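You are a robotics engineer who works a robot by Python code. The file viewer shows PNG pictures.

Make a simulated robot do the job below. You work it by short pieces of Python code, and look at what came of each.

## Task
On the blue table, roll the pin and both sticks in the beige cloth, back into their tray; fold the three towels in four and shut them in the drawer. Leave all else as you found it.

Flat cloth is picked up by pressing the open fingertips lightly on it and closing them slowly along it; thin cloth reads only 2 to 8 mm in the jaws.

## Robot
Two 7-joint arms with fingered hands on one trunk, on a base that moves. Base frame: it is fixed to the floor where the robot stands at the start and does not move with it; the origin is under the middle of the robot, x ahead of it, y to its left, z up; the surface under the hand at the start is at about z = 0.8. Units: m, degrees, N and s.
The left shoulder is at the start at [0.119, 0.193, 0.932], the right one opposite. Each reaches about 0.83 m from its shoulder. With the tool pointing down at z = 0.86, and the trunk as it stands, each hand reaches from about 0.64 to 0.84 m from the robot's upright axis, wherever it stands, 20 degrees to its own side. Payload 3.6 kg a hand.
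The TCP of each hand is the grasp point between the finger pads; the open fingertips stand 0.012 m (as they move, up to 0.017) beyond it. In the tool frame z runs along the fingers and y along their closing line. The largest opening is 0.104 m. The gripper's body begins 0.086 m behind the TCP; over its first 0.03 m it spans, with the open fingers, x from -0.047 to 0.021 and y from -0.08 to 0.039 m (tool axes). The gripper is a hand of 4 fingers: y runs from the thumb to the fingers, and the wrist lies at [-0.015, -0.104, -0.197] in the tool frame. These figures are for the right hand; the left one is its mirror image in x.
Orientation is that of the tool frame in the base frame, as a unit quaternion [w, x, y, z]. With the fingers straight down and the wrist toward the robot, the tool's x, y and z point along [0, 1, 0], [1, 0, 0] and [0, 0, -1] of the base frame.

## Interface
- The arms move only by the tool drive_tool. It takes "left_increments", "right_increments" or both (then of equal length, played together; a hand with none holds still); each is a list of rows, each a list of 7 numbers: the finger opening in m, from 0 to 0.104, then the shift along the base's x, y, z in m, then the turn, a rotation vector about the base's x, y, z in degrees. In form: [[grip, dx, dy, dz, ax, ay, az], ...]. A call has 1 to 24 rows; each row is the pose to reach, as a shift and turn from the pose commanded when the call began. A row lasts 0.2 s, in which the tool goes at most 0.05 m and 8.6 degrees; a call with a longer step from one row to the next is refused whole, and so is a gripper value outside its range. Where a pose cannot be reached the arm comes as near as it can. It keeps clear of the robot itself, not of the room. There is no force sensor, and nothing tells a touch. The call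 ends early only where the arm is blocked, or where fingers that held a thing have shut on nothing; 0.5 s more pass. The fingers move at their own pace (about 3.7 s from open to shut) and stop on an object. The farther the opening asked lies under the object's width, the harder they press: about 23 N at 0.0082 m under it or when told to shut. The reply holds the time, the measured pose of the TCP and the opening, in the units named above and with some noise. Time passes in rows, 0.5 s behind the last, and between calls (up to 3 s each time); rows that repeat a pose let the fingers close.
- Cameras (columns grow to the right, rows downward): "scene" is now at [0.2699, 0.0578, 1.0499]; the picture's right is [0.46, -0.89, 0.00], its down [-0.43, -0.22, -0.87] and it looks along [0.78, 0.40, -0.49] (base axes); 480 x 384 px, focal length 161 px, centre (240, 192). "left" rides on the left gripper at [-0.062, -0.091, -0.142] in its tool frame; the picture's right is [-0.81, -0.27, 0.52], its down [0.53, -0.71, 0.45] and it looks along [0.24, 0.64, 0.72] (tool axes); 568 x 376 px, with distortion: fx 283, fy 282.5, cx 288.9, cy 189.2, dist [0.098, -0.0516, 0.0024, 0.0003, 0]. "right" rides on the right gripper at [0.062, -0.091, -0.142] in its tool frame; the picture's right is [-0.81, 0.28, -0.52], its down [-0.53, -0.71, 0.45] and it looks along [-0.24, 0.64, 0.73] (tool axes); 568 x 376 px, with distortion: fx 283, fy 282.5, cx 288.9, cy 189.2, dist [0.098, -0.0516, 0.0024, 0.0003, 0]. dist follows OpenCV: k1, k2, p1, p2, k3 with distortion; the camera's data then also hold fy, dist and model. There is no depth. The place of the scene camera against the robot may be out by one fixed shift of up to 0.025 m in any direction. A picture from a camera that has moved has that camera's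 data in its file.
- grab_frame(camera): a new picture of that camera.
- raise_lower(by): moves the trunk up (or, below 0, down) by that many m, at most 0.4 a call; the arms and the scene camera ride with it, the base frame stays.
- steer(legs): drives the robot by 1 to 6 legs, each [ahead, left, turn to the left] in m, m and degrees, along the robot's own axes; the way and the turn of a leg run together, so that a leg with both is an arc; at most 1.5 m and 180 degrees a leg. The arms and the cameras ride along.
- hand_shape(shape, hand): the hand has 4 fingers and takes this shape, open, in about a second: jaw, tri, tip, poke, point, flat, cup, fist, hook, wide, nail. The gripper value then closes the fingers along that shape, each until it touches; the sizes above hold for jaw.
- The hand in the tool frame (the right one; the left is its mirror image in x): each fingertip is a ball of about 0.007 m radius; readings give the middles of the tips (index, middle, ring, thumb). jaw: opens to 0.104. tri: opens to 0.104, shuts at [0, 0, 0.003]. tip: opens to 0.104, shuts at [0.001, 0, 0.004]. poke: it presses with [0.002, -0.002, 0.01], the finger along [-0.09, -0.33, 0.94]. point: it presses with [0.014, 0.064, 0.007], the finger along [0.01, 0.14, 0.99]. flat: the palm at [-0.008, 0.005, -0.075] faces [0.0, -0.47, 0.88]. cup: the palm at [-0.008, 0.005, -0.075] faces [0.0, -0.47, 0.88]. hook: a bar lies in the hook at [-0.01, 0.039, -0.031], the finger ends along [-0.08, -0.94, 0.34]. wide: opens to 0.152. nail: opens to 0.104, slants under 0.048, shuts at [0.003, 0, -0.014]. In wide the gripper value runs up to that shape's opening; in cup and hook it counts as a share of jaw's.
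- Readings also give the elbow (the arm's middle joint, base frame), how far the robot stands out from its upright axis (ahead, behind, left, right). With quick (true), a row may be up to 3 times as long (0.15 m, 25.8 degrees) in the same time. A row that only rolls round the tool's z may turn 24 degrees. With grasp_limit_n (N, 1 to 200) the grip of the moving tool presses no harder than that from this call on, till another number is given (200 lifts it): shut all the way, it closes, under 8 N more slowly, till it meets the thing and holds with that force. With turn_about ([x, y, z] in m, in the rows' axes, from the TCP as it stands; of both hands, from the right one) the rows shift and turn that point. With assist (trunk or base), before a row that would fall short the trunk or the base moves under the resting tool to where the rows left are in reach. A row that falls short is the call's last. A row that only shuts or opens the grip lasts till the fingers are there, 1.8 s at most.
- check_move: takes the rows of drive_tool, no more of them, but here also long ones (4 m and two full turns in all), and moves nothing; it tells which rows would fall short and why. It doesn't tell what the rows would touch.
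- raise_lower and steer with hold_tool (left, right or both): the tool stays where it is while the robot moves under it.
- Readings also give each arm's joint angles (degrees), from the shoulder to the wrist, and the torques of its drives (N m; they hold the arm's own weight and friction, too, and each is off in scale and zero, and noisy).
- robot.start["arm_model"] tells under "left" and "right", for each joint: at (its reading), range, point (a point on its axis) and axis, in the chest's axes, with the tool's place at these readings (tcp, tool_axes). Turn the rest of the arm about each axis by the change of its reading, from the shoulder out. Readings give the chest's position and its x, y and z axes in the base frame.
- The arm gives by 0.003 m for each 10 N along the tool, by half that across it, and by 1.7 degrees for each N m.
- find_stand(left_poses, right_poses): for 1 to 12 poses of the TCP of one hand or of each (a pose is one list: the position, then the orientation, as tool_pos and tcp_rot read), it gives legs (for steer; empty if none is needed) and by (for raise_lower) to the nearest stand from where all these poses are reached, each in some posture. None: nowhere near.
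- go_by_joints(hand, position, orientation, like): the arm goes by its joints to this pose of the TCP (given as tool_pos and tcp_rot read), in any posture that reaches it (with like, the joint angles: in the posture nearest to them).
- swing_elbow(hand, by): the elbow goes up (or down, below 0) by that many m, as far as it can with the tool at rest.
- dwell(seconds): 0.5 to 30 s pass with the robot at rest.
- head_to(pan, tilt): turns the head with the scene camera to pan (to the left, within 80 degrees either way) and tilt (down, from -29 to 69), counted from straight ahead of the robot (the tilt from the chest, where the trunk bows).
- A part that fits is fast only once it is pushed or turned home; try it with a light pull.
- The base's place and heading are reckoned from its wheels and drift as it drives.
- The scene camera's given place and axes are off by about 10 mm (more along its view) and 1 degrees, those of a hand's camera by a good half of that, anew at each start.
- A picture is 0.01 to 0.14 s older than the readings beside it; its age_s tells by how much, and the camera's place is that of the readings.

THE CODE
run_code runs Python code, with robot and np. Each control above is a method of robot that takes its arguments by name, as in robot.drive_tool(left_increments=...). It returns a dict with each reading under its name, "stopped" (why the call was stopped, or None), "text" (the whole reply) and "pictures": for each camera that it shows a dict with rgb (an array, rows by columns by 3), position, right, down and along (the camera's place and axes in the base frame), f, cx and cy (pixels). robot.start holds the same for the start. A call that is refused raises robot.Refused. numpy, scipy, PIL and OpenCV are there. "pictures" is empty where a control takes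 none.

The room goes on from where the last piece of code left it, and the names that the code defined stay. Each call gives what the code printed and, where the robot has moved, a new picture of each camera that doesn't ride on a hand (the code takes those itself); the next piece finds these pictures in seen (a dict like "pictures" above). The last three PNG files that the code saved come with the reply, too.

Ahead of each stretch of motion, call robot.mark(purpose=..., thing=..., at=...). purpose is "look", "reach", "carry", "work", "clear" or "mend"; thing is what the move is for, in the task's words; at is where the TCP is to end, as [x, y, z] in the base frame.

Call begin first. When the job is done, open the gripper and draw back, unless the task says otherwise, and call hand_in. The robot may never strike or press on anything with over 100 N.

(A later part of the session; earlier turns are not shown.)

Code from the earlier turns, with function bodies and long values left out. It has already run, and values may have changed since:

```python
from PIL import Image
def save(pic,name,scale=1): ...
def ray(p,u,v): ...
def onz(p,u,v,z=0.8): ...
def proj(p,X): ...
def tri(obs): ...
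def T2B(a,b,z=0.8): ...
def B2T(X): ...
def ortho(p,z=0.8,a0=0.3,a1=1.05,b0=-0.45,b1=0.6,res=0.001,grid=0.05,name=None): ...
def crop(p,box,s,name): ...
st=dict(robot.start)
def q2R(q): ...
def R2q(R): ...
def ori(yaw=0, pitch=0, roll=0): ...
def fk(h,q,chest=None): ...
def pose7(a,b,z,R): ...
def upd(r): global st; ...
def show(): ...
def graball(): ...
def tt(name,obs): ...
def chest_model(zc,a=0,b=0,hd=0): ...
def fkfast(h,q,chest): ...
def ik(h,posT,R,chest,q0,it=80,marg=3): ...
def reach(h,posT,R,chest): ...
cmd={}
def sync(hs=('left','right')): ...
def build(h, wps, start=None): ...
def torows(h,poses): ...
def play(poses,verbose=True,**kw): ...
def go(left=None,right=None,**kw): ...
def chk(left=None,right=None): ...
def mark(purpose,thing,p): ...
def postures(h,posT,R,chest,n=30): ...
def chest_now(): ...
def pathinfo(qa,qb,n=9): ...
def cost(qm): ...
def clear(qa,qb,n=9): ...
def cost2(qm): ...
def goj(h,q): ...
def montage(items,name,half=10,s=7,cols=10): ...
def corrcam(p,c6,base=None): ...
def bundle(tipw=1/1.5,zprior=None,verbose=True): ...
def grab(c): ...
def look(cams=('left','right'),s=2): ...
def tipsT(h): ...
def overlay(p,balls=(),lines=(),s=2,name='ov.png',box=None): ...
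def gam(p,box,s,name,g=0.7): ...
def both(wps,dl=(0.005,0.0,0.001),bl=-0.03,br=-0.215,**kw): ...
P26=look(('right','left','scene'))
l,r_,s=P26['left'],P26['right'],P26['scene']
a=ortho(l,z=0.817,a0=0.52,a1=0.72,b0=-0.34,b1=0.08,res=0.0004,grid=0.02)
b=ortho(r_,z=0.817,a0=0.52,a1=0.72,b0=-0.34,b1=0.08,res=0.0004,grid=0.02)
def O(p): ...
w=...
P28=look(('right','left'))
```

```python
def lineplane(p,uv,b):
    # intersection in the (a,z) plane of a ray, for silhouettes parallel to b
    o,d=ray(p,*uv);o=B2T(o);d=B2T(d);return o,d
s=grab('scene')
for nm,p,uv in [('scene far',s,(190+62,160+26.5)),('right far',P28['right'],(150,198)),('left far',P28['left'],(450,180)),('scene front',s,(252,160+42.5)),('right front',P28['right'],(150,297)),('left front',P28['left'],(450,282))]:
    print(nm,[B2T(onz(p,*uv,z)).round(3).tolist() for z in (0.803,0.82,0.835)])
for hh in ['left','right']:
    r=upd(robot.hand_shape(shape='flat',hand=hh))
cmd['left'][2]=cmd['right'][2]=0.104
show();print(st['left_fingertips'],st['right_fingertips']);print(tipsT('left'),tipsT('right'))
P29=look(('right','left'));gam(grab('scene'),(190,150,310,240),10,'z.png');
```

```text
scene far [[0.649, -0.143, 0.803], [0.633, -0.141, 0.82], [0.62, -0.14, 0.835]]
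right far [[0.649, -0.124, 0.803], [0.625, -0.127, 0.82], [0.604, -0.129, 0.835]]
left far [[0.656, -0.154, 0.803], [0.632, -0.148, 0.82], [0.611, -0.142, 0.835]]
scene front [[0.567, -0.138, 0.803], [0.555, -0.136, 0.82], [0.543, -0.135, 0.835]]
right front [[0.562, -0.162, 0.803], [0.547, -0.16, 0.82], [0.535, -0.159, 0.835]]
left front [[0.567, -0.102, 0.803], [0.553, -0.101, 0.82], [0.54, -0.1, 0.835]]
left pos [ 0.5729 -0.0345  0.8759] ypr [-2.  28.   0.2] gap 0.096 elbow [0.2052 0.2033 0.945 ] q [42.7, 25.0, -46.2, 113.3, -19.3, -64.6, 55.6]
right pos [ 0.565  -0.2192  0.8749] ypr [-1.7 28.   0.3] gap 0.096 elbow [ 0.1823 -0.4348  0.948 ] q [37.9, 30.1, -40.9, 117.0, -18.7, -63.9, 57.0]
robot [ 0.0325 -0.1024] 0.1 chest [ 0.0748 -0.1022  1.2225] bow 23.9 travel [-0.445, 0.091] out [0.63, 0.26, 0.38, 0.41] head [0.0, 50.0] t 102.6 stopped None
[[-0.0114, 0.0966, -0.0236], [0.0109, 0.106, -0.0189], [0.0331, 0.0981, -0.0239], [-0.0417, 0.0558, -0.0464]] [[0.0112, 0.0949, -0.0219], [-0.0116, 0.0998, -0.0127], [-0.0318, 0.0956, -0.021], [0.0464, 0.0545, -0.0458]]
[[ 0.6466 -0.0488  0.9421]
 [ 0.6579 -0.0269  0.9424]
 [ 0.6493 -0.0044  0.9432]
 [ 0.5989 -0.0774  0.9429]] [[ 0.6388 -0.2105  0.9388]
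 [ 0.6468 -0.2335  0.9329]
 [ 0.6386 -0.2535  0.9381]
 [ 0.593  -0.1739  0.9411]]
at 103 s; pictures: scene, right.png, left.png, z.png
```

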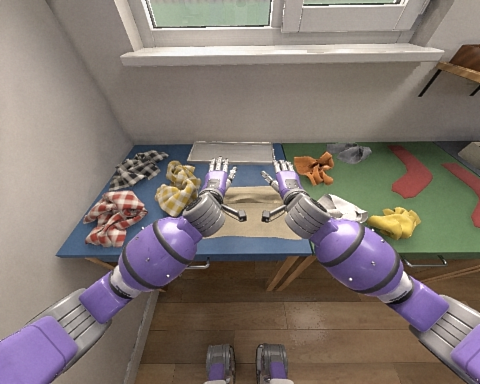

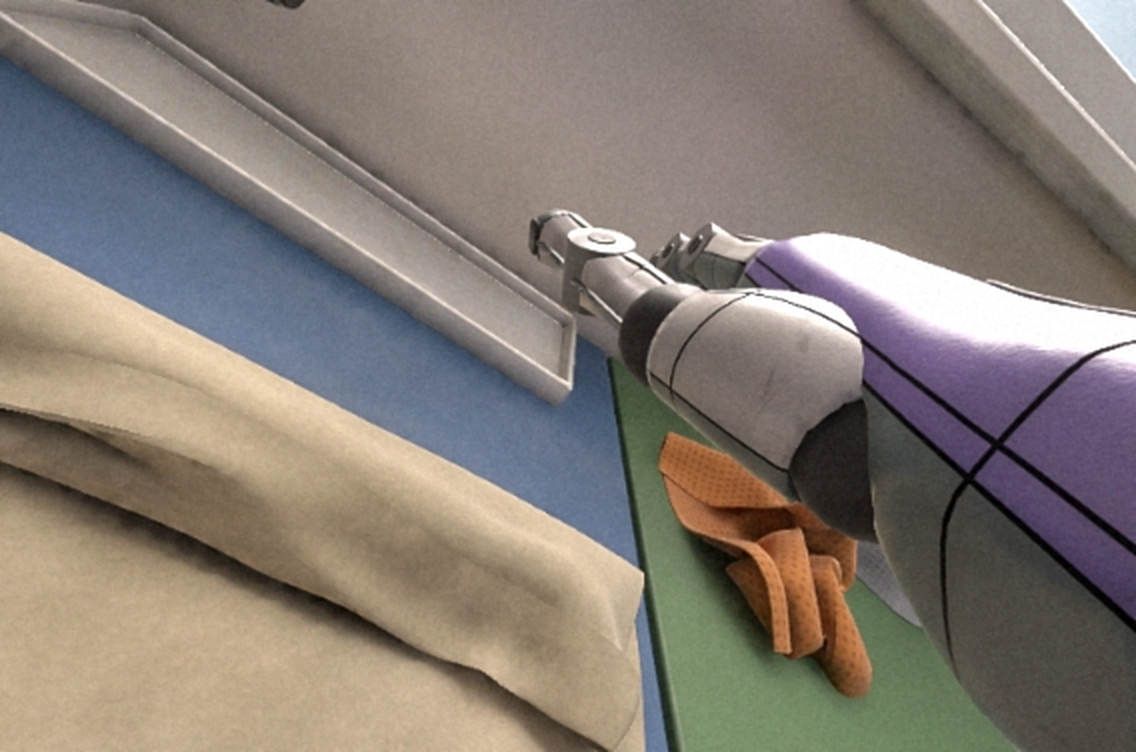

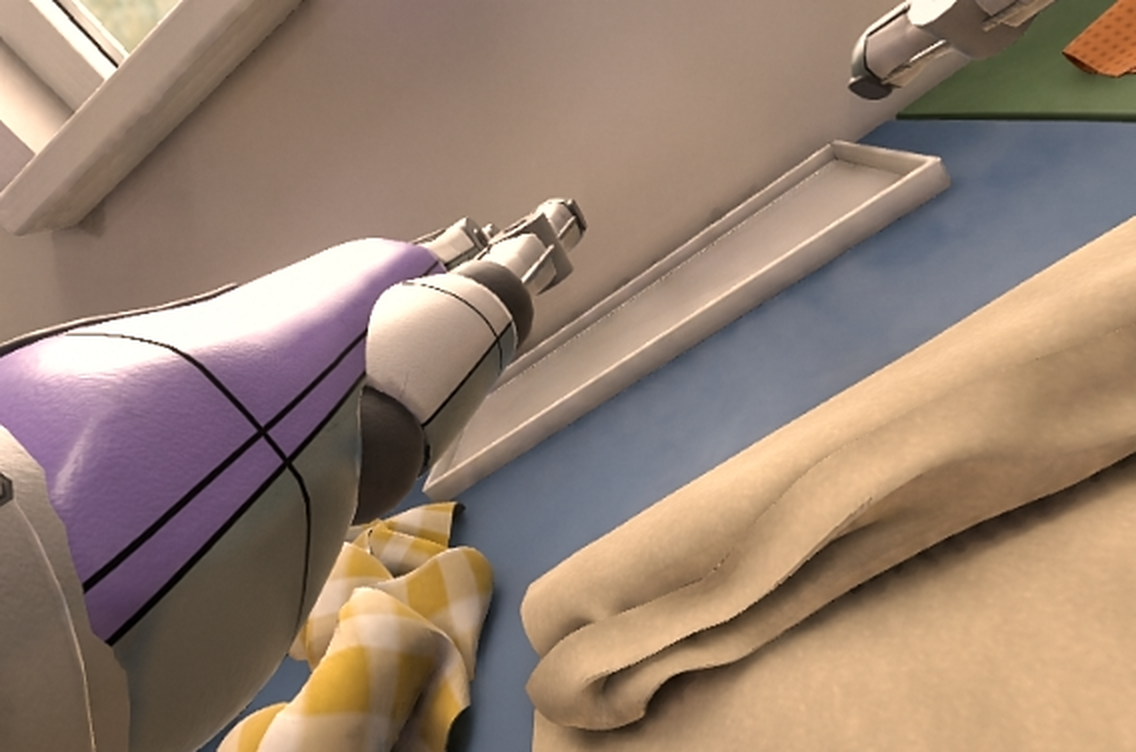

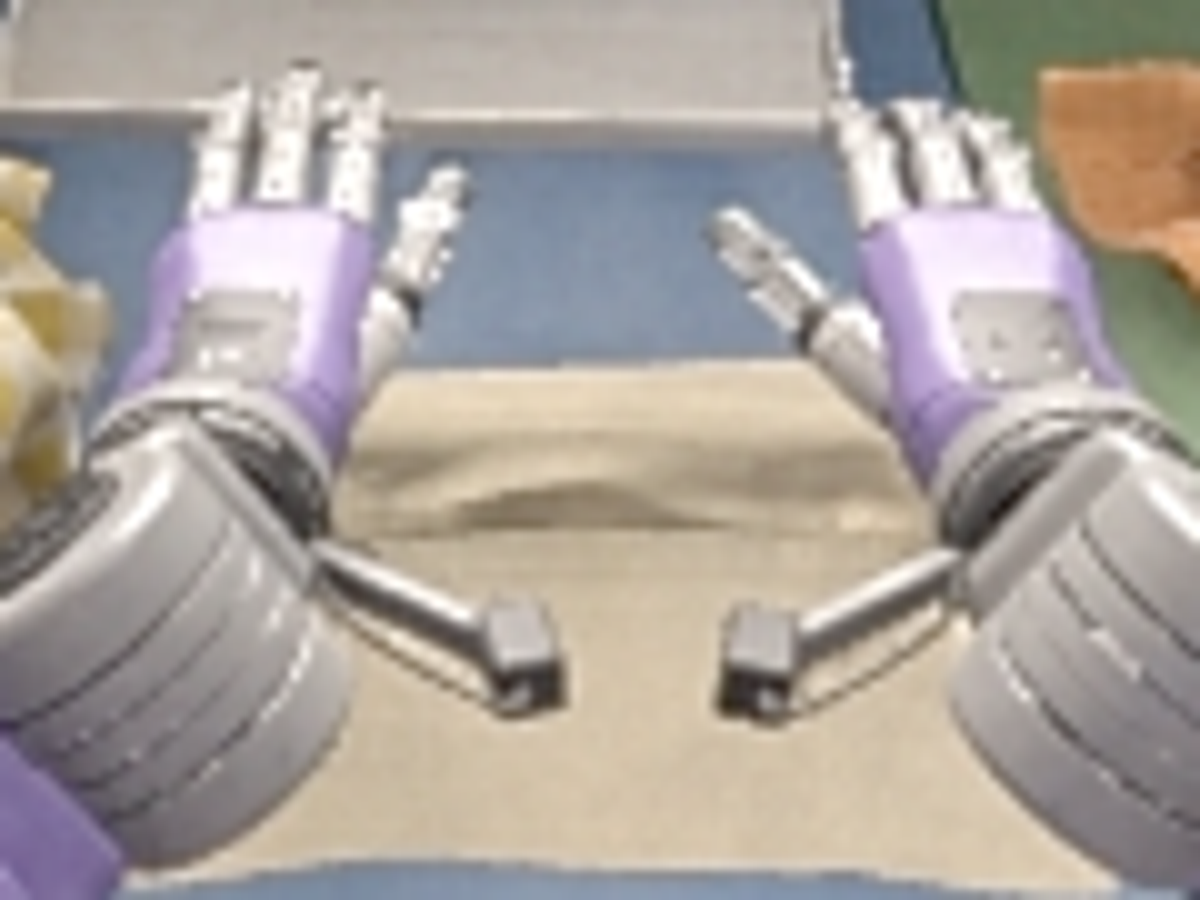

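```python
mark('work','beige cloth',(0.605,-0.215,0.78))
w=both([(0.60,0.82,O(28),None,3,'i'),(0.605,0.786,O(28),None,4,'o')],bl=-0.036,br=-0.215,dl=(0.008,0,0.001))
go(**w);print(tipsT('left'),tipsT('right'),st['left_joint torques'],st['right_joint torques'])
P30=look(('right','left'))
```

```text
left pos [ 0.6133 -0.0365  0.7867] ypr [-2.  28.   0.2] gap 0.096 elbow [0.2113 0.174  0.937 ] q [43.2, 19.3, -46.9, 90.3, -27.8, -47.5, 64.2]
right pos [ 0.6053 -0.2155  0.7857] ypr [-1.9 28.   0.3] gap 0.096 elbow [ 0.1917 -0.4005  0.937 ] q [39.0, 23.4, -42.2, 94.1, -27.7, -47.5, 65.0]
robot [ 0.0325 -0.1024] 0.1 chest [ 0.0748 -0.1022  1.223 ] bow 23.8 travel [-0.445, 0.091] out [0.67, 0.26, 0.35, 0.38] head [0.0, 50.0] t 104.5 stopped None
left err mm [ 0.3 -0.5 -0.3]
right err mm [ 0.3 -0.5 -0.3]
[[ 0.6871 -0.0508  0.8529]
 [ 0.6983 -0.0288  0.8532]
 [ 0.6898 -0.0063  0.854 ]
 [ 0.6393 -0.0794  0.8537]] [[ 0.6785 -0.206   0.8532]
 [ 0.6897 -0.2296  0.8525]
 [ 0.6795 -0.2504  0.8532]
 [ 0.6356 -0.1756  0.8536]] [9.78, 0.16, 5.27, 9.49, -0.46, 0.55, 0.1] [9.33, 0.98, 2.67, 5.32, -0.6, 0.58, 0.08]
at 104 s; pictures: scene, right.png, left.png
```

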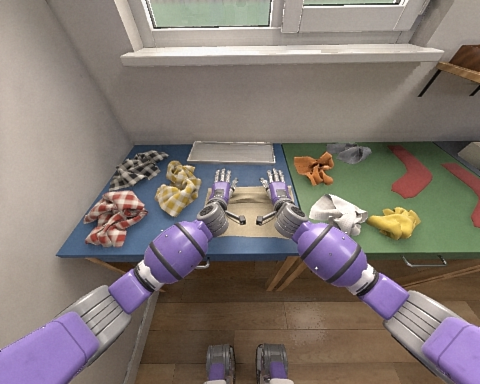

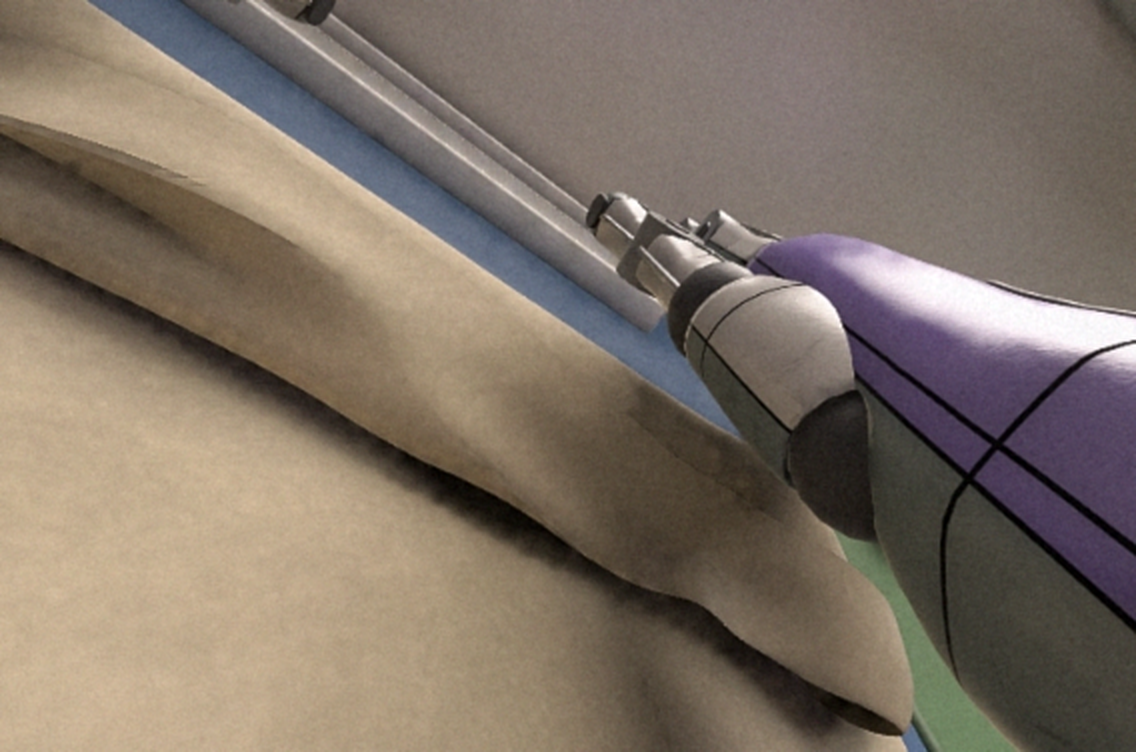

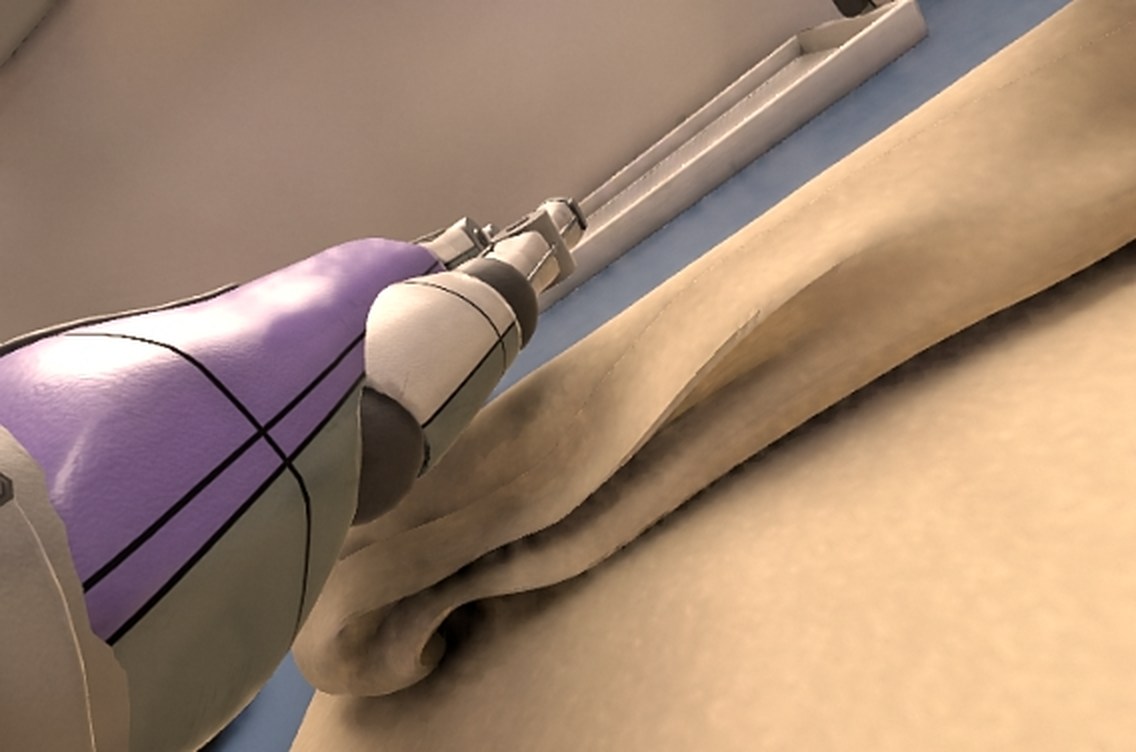

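```python
w=both([(0.605,0.774,O(28),None,3,'o')],bl=-0.036,br=-0.215,dl=(0.008,0,0.001))
go(**w);print(tipsT('left'),tipsT('right'),st['left_joint torques'],st['right_joint torques'])
P30=look(('right','left'))
```

```text
left pos [ 0.6133 -0.0366  0.7746] ypr [-2.  28.   0.2] gap 0.096 elbow [0.2092 0.1695 0.935 ] q [42.6, 18.4, -46.6, 87.8, -29.7, -45.6, 65.6]
right pos [ 0.6054 -0.2152  0.774 ] ypr [-1.9 28.   0.3] gap 0.096 elbow [ 0.1893 -0.3961  0.934 ] q [38.5, 22.4, -42.0, 91.7, -29.6, -45.7, 66.3]
robot [ 0.0325 -0.1024] 0.1 chest [ 0.0747 -0.1022  1.223 ] bow 23.8 travel [-0.445, 0.091] out [0.67, 0.26, 0.35, 0.37] head [0.0, 50.0] t 105.6 stopped None
left err mm [ 0.3 -0.6 -0.4]
right err mm [ 0.4 -0.2  0. ]
[[ 0.687  -0.0509  0.8408]
 [ 0.6983 -0.0289  0.8411]
 [ 0.6898 -0.0064  0.8419]
 [ 0.6393 -0.0795  0.8416]] [[ 0.6785 -0.2057  0.8415]
 [ 0.6898 -0.2293  0.8408]
 [ 0.6795 -0.2501  0.8415]
 [ 0.6356 -0.1753  0.8419]] [9.32, -0.32, 5.11, 9.26, -0.43, 0.48, 0.07] [8.93, 0.85, 2.62, 5.18, -0.66, 0.59, 0.14]
at 106 s; pictures: scene, right.png, left.png
```

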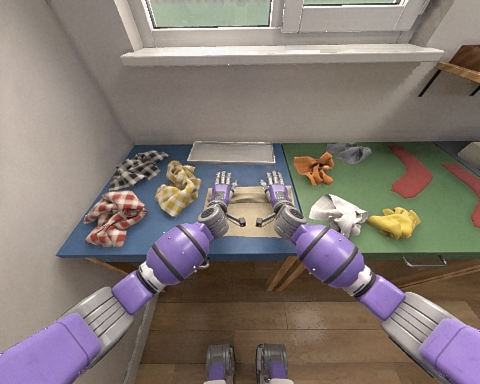

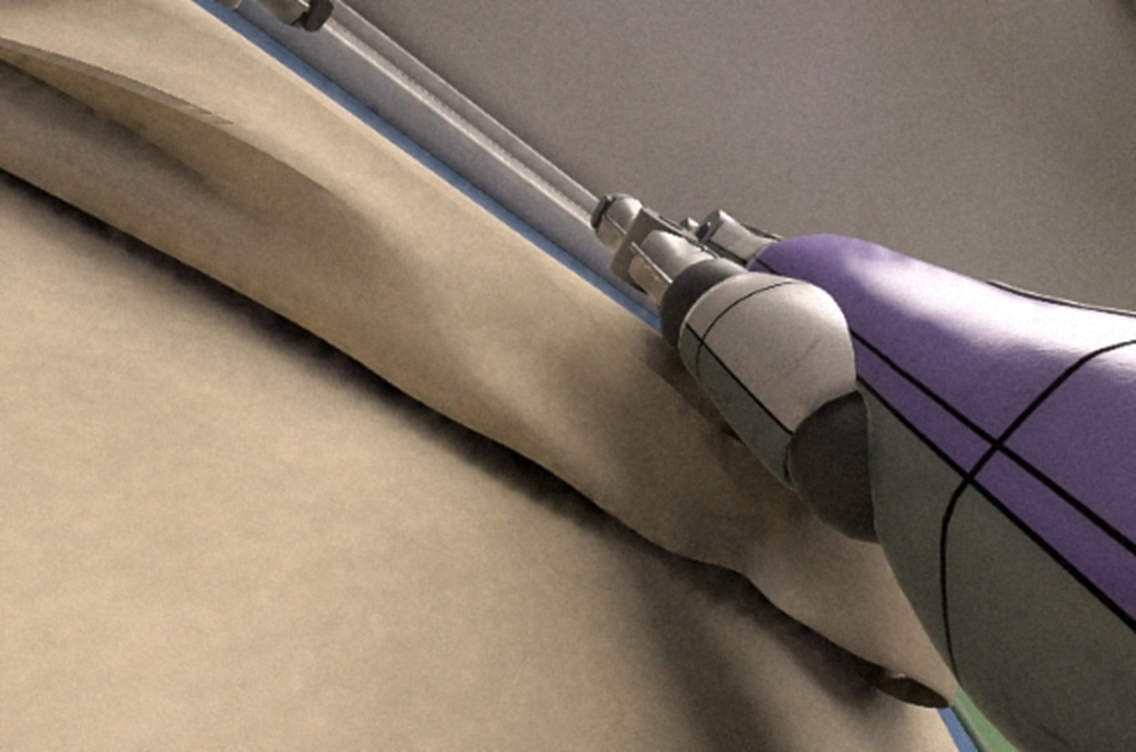

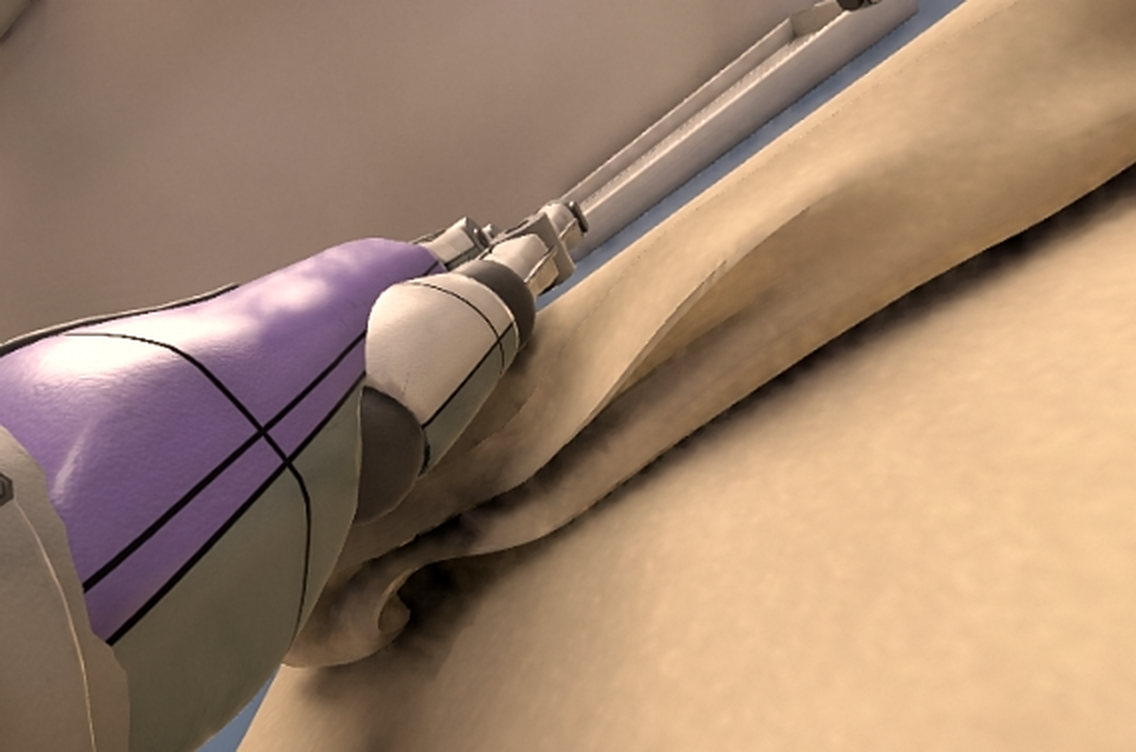

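```python
mark('work','beige cloth',(0.545,-0.213,0.769))
w=both([(0.605,0.7685,O(28),None,1),(0.545,0.769,O(28),None,8,'io')],bl=-0.035,br=-0.214,dl=(0.008,0,0.001))
go(**w);print(tipsT('left'),tipsT('right'),st['left_joint torques'],st['right_joint torques'])
P31=look(('right','left'));gam(grab('scene'),(190,160,310,250),10,'z.png');
```

```text
left pos [ 0.554  -0.0353  0.7729] ypr [-1.9 28.4 -0.3] gap 0.096 elbow [0.164  0.1884 0.926 ] q [33.9, 22.2, -47.1, 99.0, -34.7, -49.6, 67.8]
right pos [ 0.5452 -0.2144  0.7706] ypr [-1.8 28.2  0.4] gap 0.096 elbow [ 0.1423 -0.4117  0.928 ] q [29.2, 25.6, -41.9, 102.2, -35.1, -49.0, 68.8]
robot [ 0.0325 -0.1024] 0.1 chest [ 0.0743 -0.1022  1.2231] bow 23.8 travel [-0.445, 0.091] out [0.61, 0.26, 0.36, 0.38] head [0.0, 50.0] t 107.8 stopped None
left err mm [ 1.  -0.3  2.9]
right err mm [ 0.2 -0.4  1.6]
[[ 0.6274 -0.0489  0.8396]
 [ 0.6386 -0.0269  0.8398]
 [ 0.63   -0.0044  0.8404]
 [ 0.5808 -0.076   0.8411]] [[ 0.6181 -0.2049  0.8383]
 [ 0.6294 -0.2286  0.8377]
 [ 0.6191 -0.2494  0.8383]
 [ 0.5729 -0.1758  0.839 ]] [4.85, 1.9, 2.69, 7.15, -0.07, 0.18, -0.16] [5.88, 2.28, 1.59, 5.02, -0.35, 0.2, -0.08]
at 108 s; pictures: scene, right.png, left.png, z.png
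```

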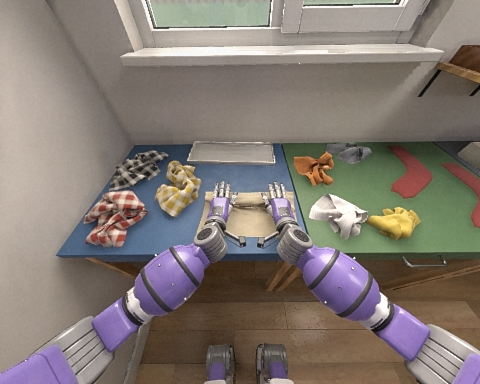

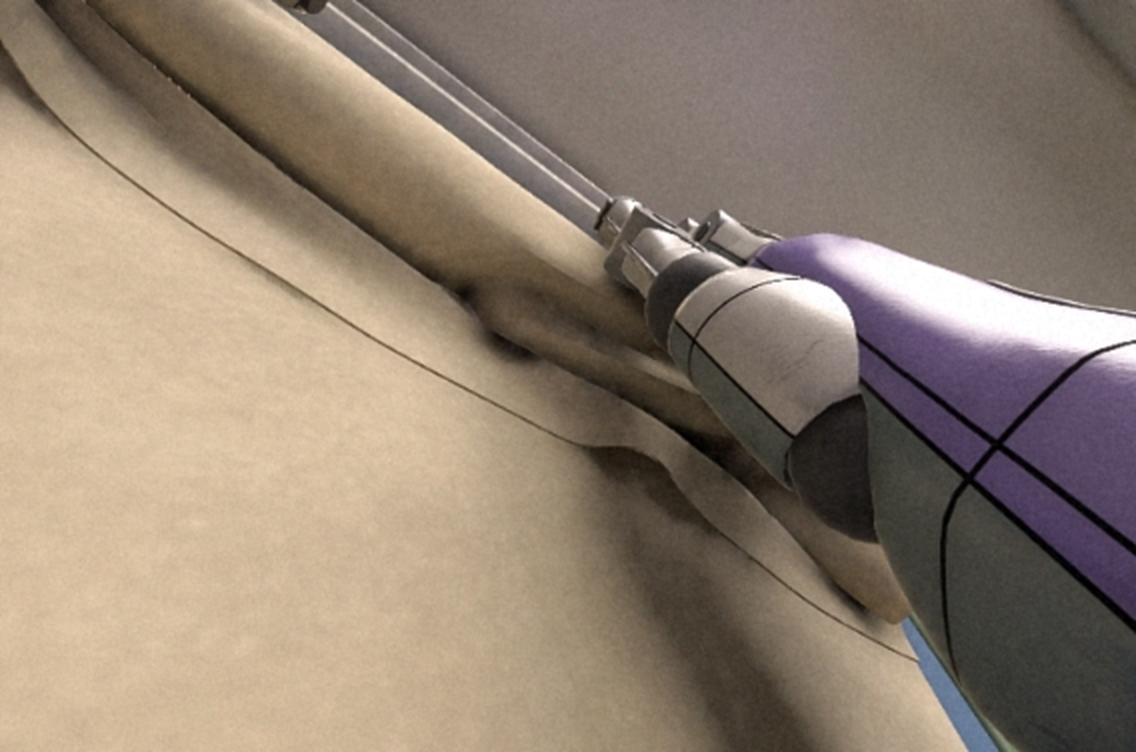

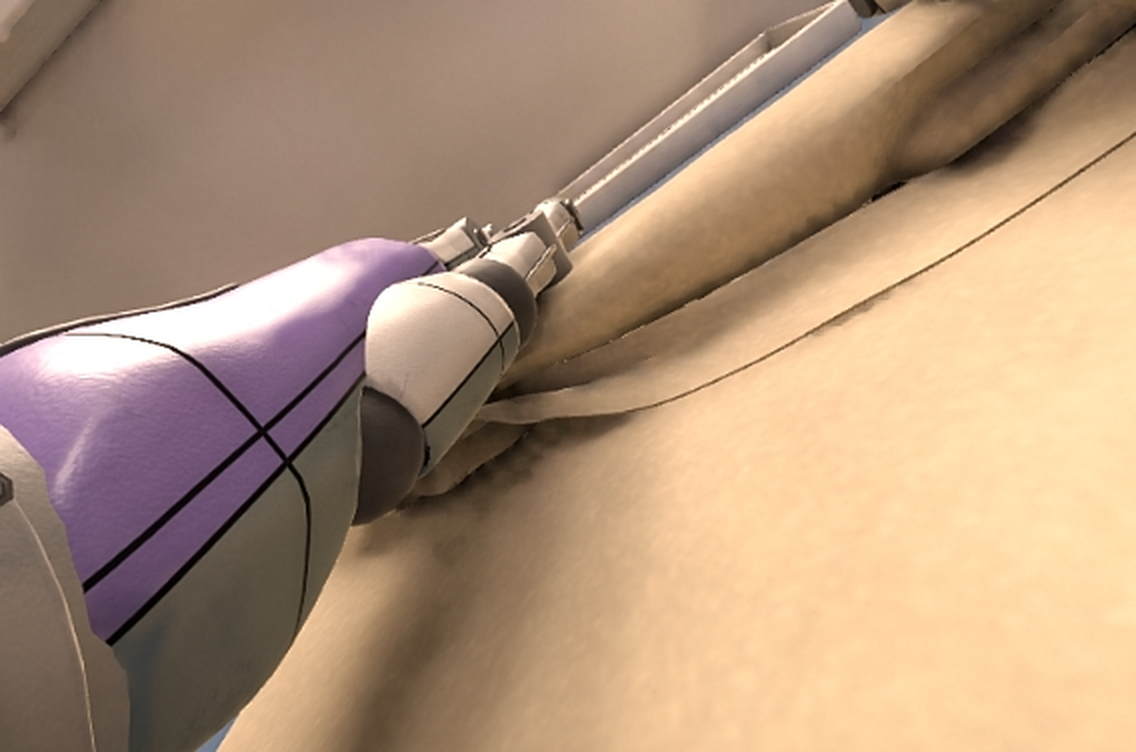

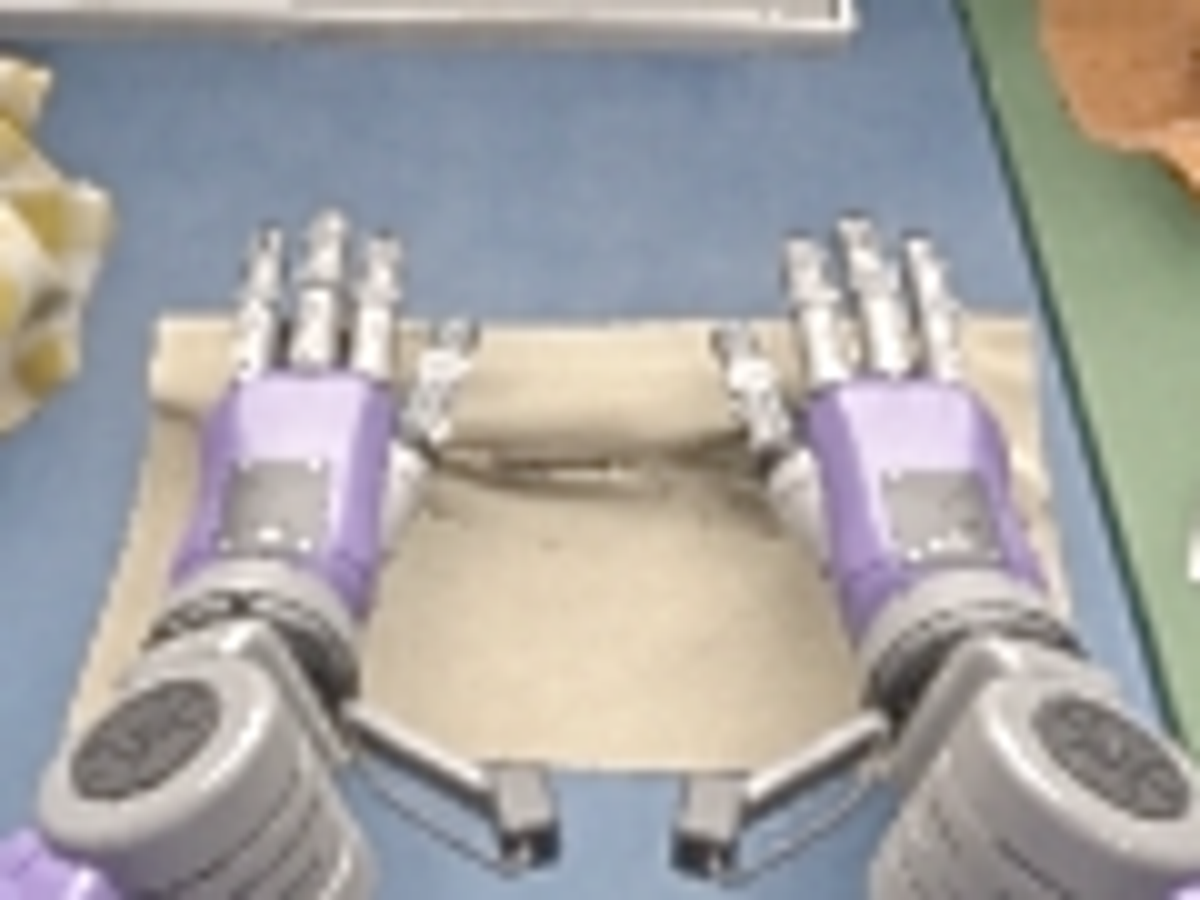

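```python
mark('work','beige cloth',(0.455,-0.211,0.771))
w=both([(0.455,0.771,O(28),None,11,'io')],bl=-0.032,br=-0.211,dl=(0.008,0,0.001))
go(**w);print(tipsT('left'),tipsT('right'),st['left_joint torques'],st['right_joint torques'])
P32=look(('right','left'));P32['scene']=grab('scene');gam(P32['scene'],(190,170,310,260),10,'z.png');
```

```text
left pos [ 0.4634 -0.0327  0.7729] ypr [-2.  28.1  0.1] gap 0.0 elbow [0.0997 0.2139 0.927 ] q [21.6, 27.3, -49.6, 112.6, -43.9, -55.3, 71.4]
right pos [ 0.455  -0.2117  0.7716] ypr [-1.9 28.   0.3] gap 0.096 elbow [ 0.0721 -0.4298  0.933 ] q [15.2, 29.2, -42.6, 115.1, -45.0, -53.2, 72.3]
robot [ 0.0325 -0.1024] 0.1 chest [ 0.0746 -0.1023  1.2231] bow 23.8 travel [-0.445, 0.091] out [0.52, 0.26, 0.39, 0.4] head [0.0, 50.0] t 110.6 stopped None
left err mm [ 0.4 -0.7  0.9]
right err mm [ 0.  -0.7  0.6]
[[ 0.537  -0.048   0.8417]
 [ 0.5483 -0.025   0.8395]
 [ 0.5398 -0.0024  0.8402]
 [ 0.4905 -0.0739  0.8407]] [[ 0.5282 -0.2022  0.8391]
 [ 0.5395 -0.2259  0.8384]
 [ 0.5292 -0.2467  0.8391]
 [ 0.484  -0.1732  0.8403]] [2.99, 1.47, 3.05, 8.07, -0.39, 0.18, 0.11] [4.4, 2.14, 1.31, 5.61, -0.61, 0.35, 0.03]
at 111 s; pictures: scene, right.png, left.png, z.png
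```

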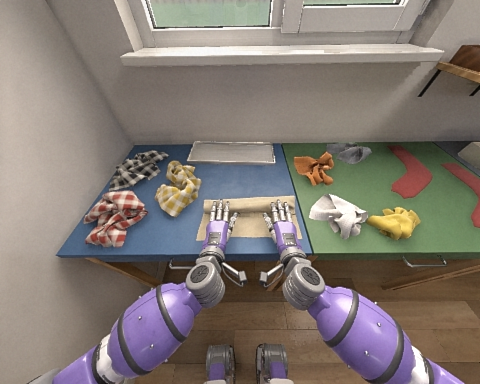

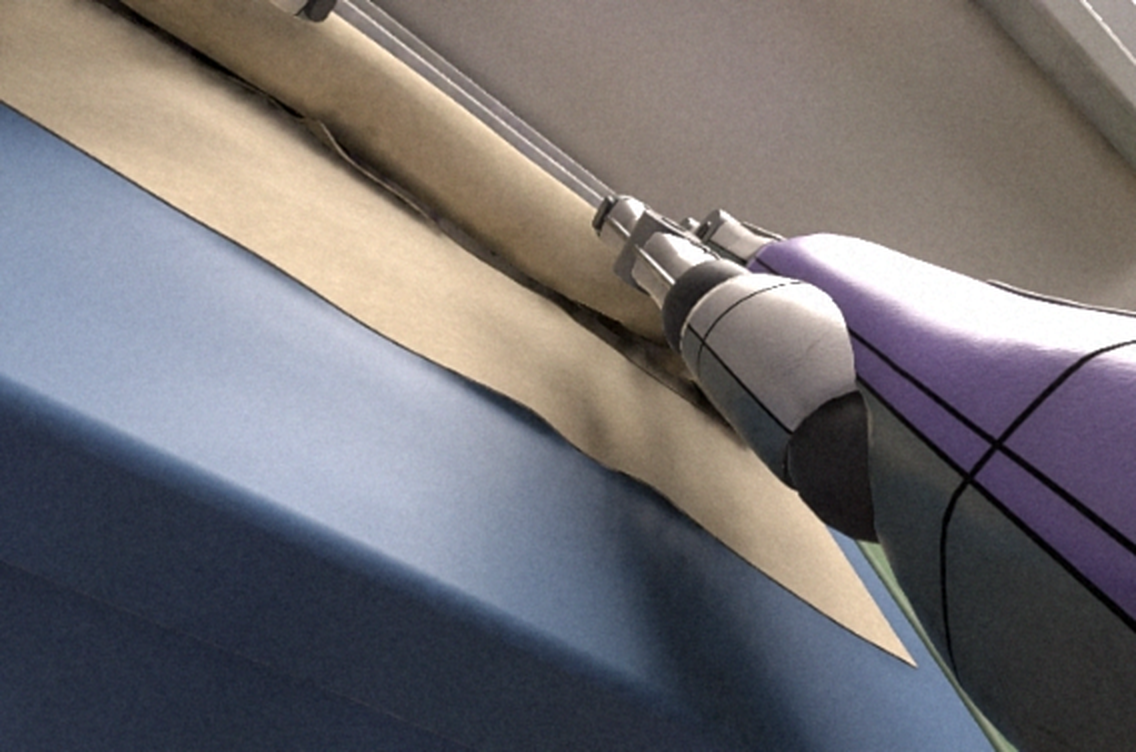

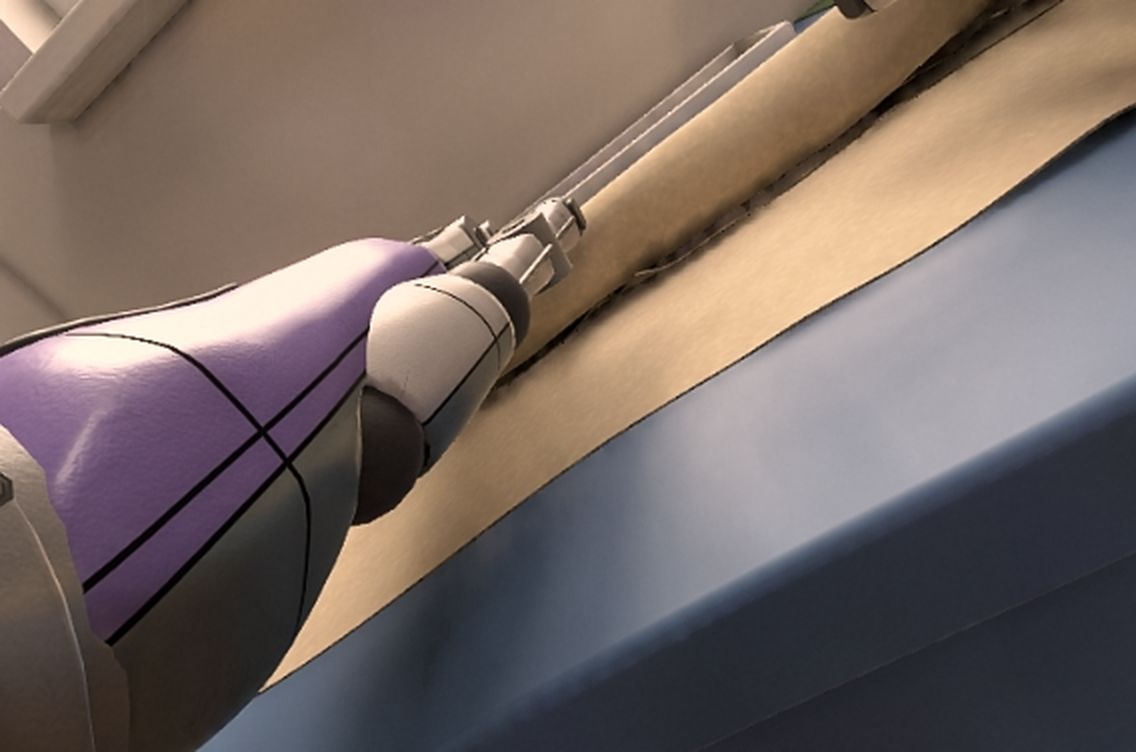

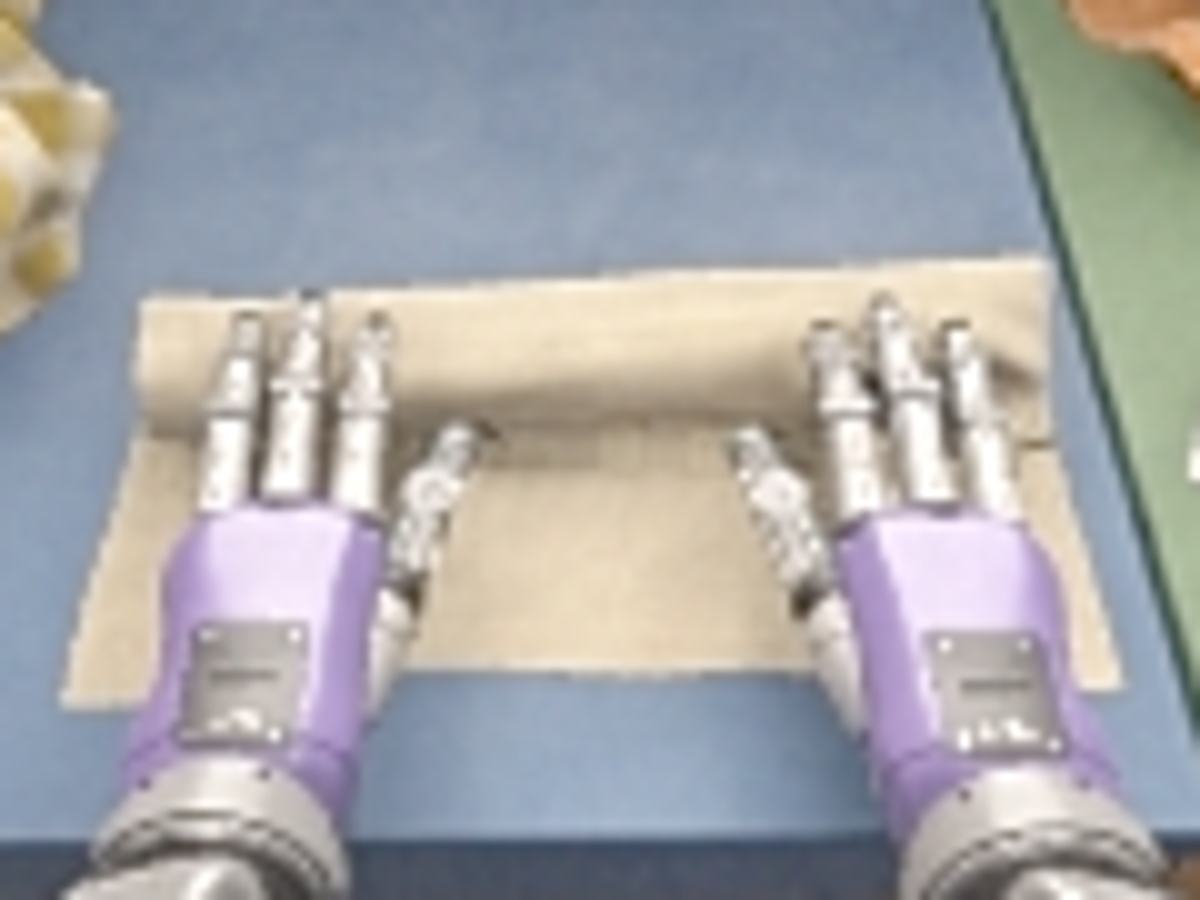

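```python
s=P32['scene']
def sp(x,y,z,s=None,box=(190,170),k=10): return B2T(onz(s,box[0]+x/k,box[1]+y/k,z)).round(3)
print('rear L/R',sp(140,298,0.825,s),sp(1048,258,0.825,s),'front L/R',sp(140,435,0.808,s),sp(1050,440,0.805,s),sp(620,420,0.808,s),'edge',sp(60,708,0.8,s),sp(600,672,0.8,s),sp(1123,690,0.8,s),'table',sp(600,835,0.799,s))
mark('work','beige cloth',(0.55,-0.214,0.772))
w=both([(0.458,0.79,O(28),None,2,'i'),(0.54,0.795,O(28),None,4),(0.55,0.783,O(28),None,2,'o')],bl=-0.034,br=-0.214,dl=(-0.002,0,0.001))
go(**w)
P33=look(('right','left'));P33['scene']=grab('scene');gam(P33['scene'],(190,170,310,260),10,'z.png');
```

```text
rear L/R [0.569 0.04  0.825] [ 0.577 -0.297  0.825] front L/R [0.52  0.038 0.808] [ 0.51  -0.287  0.805] [ 0.521 -0.134  0.808] edge [0.422 0.053 0.8  ] [ 0.43  -0.122  0.8  ] [ 0.419 -0.29   0.8  ] table [ 0.378 -0.119  0.799]
left pos [ 0.5479 -0.0342  0.7842] ypr [-2.  27.9  0.2] gap 0.0 elbow [0.162  0.1937 0.928 ] q [33.7, 23.2, -47.3, 102.5, -33.0, -52.2, 65.9]
right pos [ 0.5505 -0.2145  0.7834] ypr [-1.9 28.   0.3] gap 0.096 elbow [ 0.1487 -0.4147  0.931 ] q [30.5, 26.1, -42.0, 104.0, -32.5, -50.9, 66.7]
robot [ 0.0325 -0.1024] 0.1 chest [ 0.0748 -0.1022  1.2231] bow 23.8 travel [-0.445, 0.091] out [0.61, 0.26, 0.37, 0.39] head [0.0, 50.0] t 113.1 stopped None
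left err mm [-0.1 -0.2  0.2]
right err mm [ 0.5 -0.5  0.4]
at 113 s; pictures: scene, right.png, left.png, z.png
```

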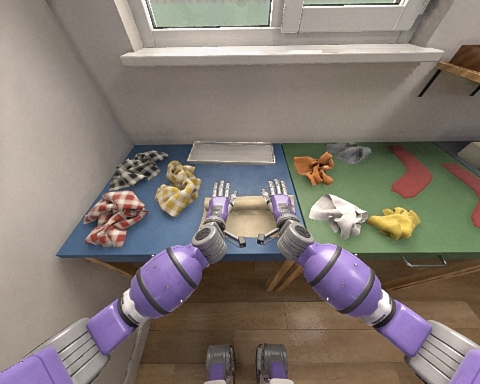

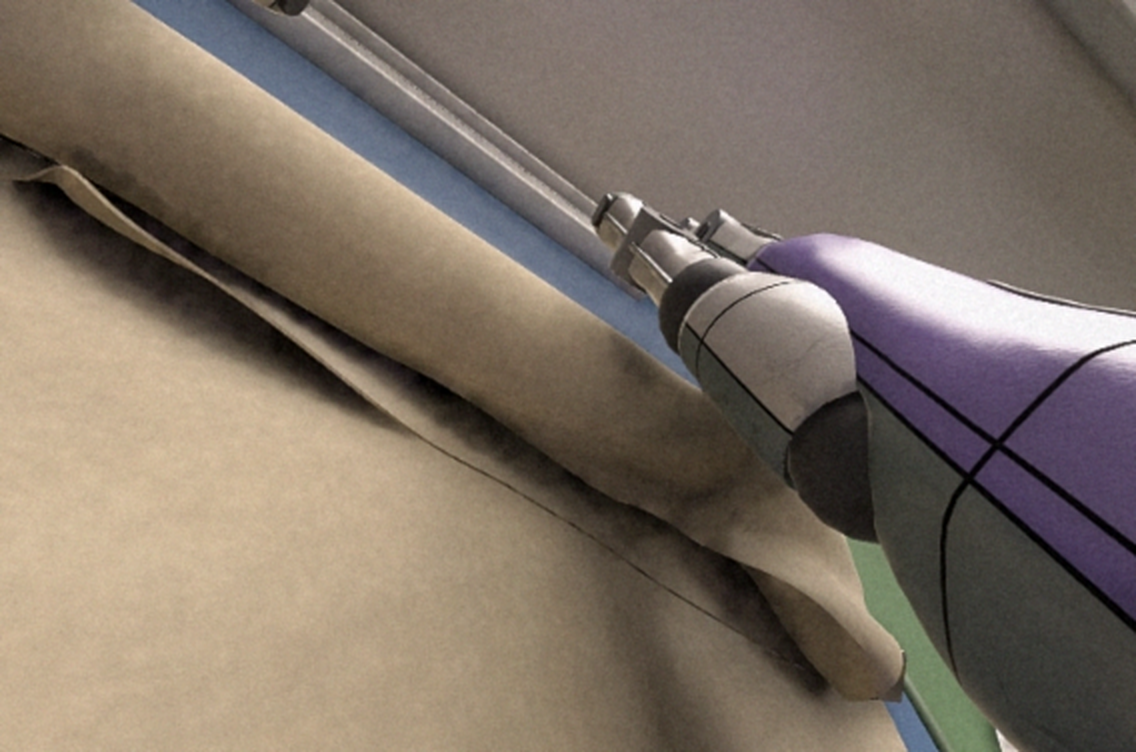

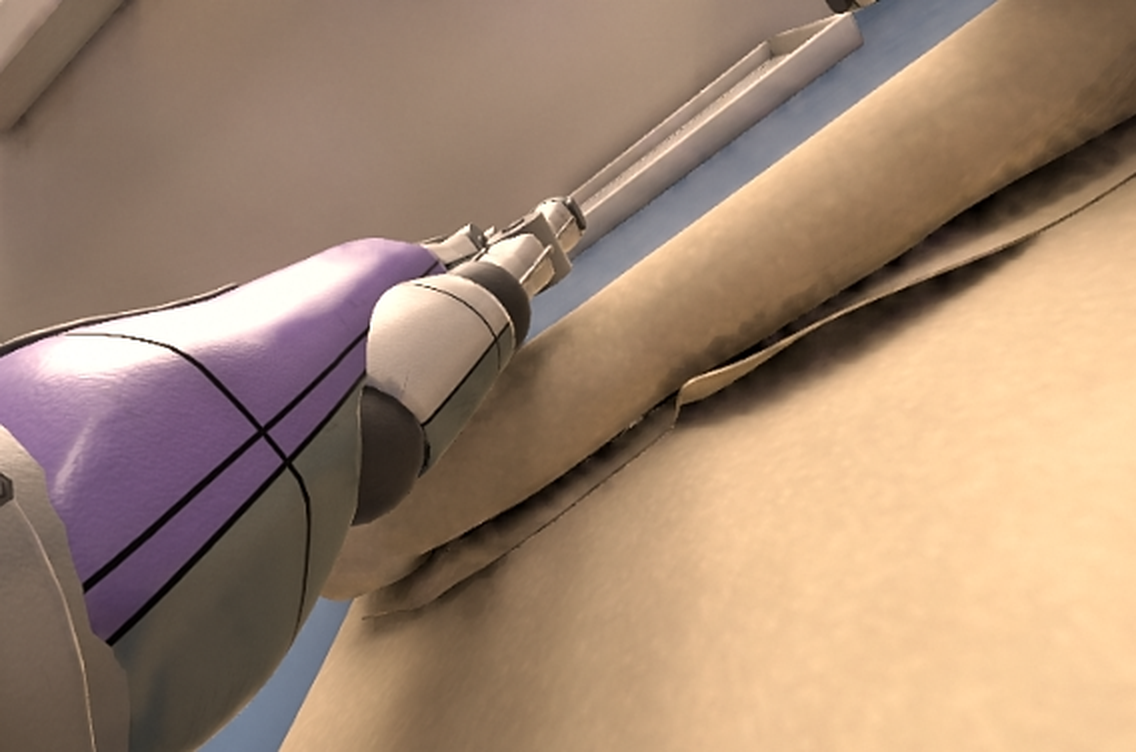

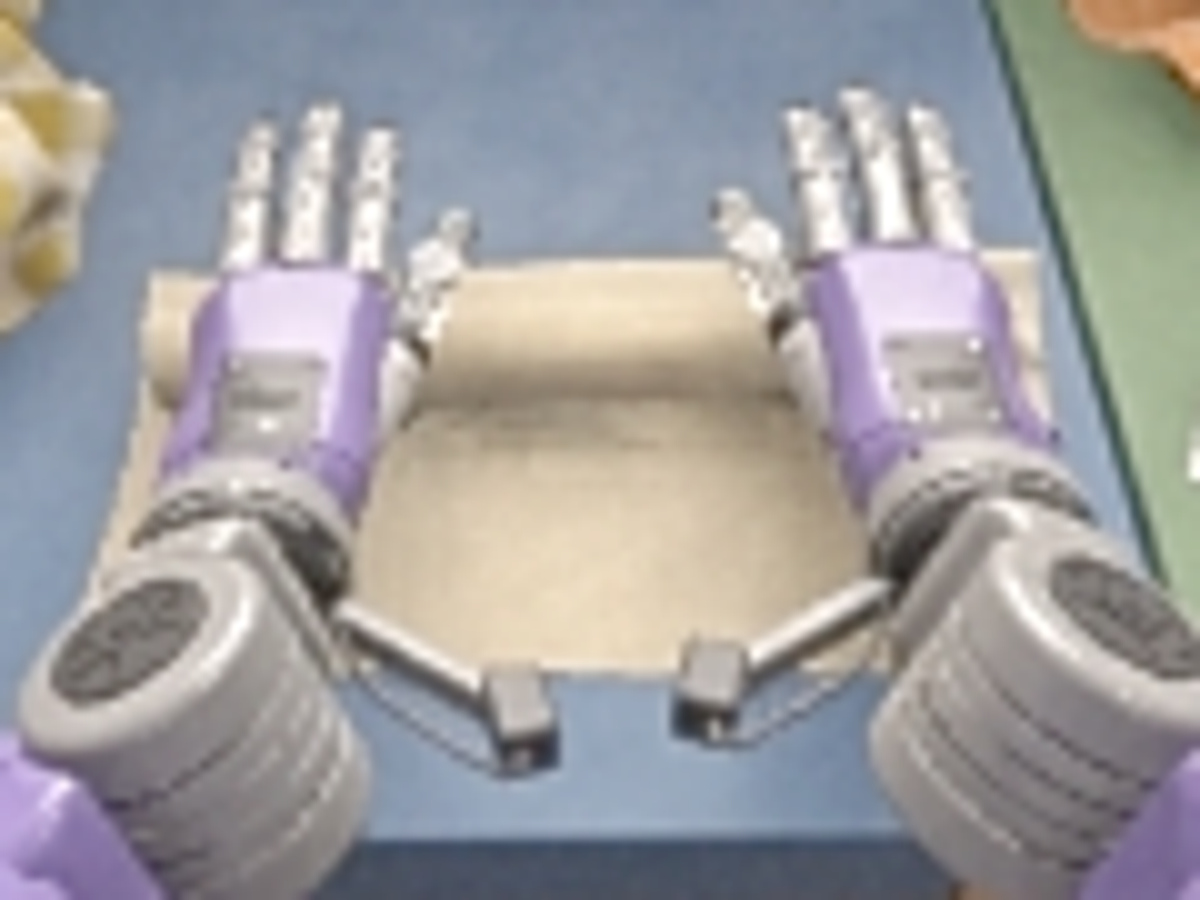

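```python
mark('work','beige cloth',(0.46,-0.21,0.77))
w=both([(0.567,0.781,O(28),None,1),(0.568,0.769,O(28),None,2),(0.46,0.769,O(28),None,11,'io')],bl=-0.033,br=-0.212,dl=(0.004,0,0.001))
go(**w);print(tipsT('left'),tipsT('right'),st['left_joint torques'],st['right_joint torques'])
P34=look(('right','left'));P34['scene']=grab('scene');gam(P34['scene'],(190,170,310,260),10,'z.png');
```

```text
left pos [ 0.4646 -0.0344  0.7728] ypr [-1.9 28.4 -0.3] gap 0.0 elbow [0.098  0.2103 0.925 ] q [21.1, 26.6, -48.7, 112.3, -44.3, -54.4, 71.3]
right pos [ 0.4602 -0.2126  0.7704] ypr [-1.8 28.3  0.5] gap 0.096 elbow [ 0.0734 -0.427   0.931 ] q [15.5, 28.7, -41.8, 114.3, -44.8, -52.1, 72.3]
robot [ 0.0325 -0.1024] 0.1 chest [ 0.0742 -0.1023  1.2225] bow 23.9 travel [-0.445, 0.091] out [0.52, 0.26, 0.39, 0.4] head [0.0, 50.0] t 116.3 stopped None
left err mm [ 0.6 -1.4  2.8]
right err mm [ 0.2 -0.6  1.4]
[[ 0.538  -0.0482  0.8393]
 [ 0.5492 -0.026   0.8397]
 [ 0.5407 -0.0035  0.8403]
 [ 0.4916 -0.0765  0.8408]] [[ 0.5328 -0.2032  0.8384]
 [ 0.5441 -0.2269  0.8377]
 [ 0.5339 -0.2477  0.8383]
 [ 0.4887 -0.1743  0.8396]] [1.9, 2.53, 2.0, 6.09, 0.09, -0.38, -0.23] [2.5, 2.67, 0.75, 4.35, -0.37, 0.18, -0.03]
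at 117 s; pictures: scene, right.png, left.png, z.png
```

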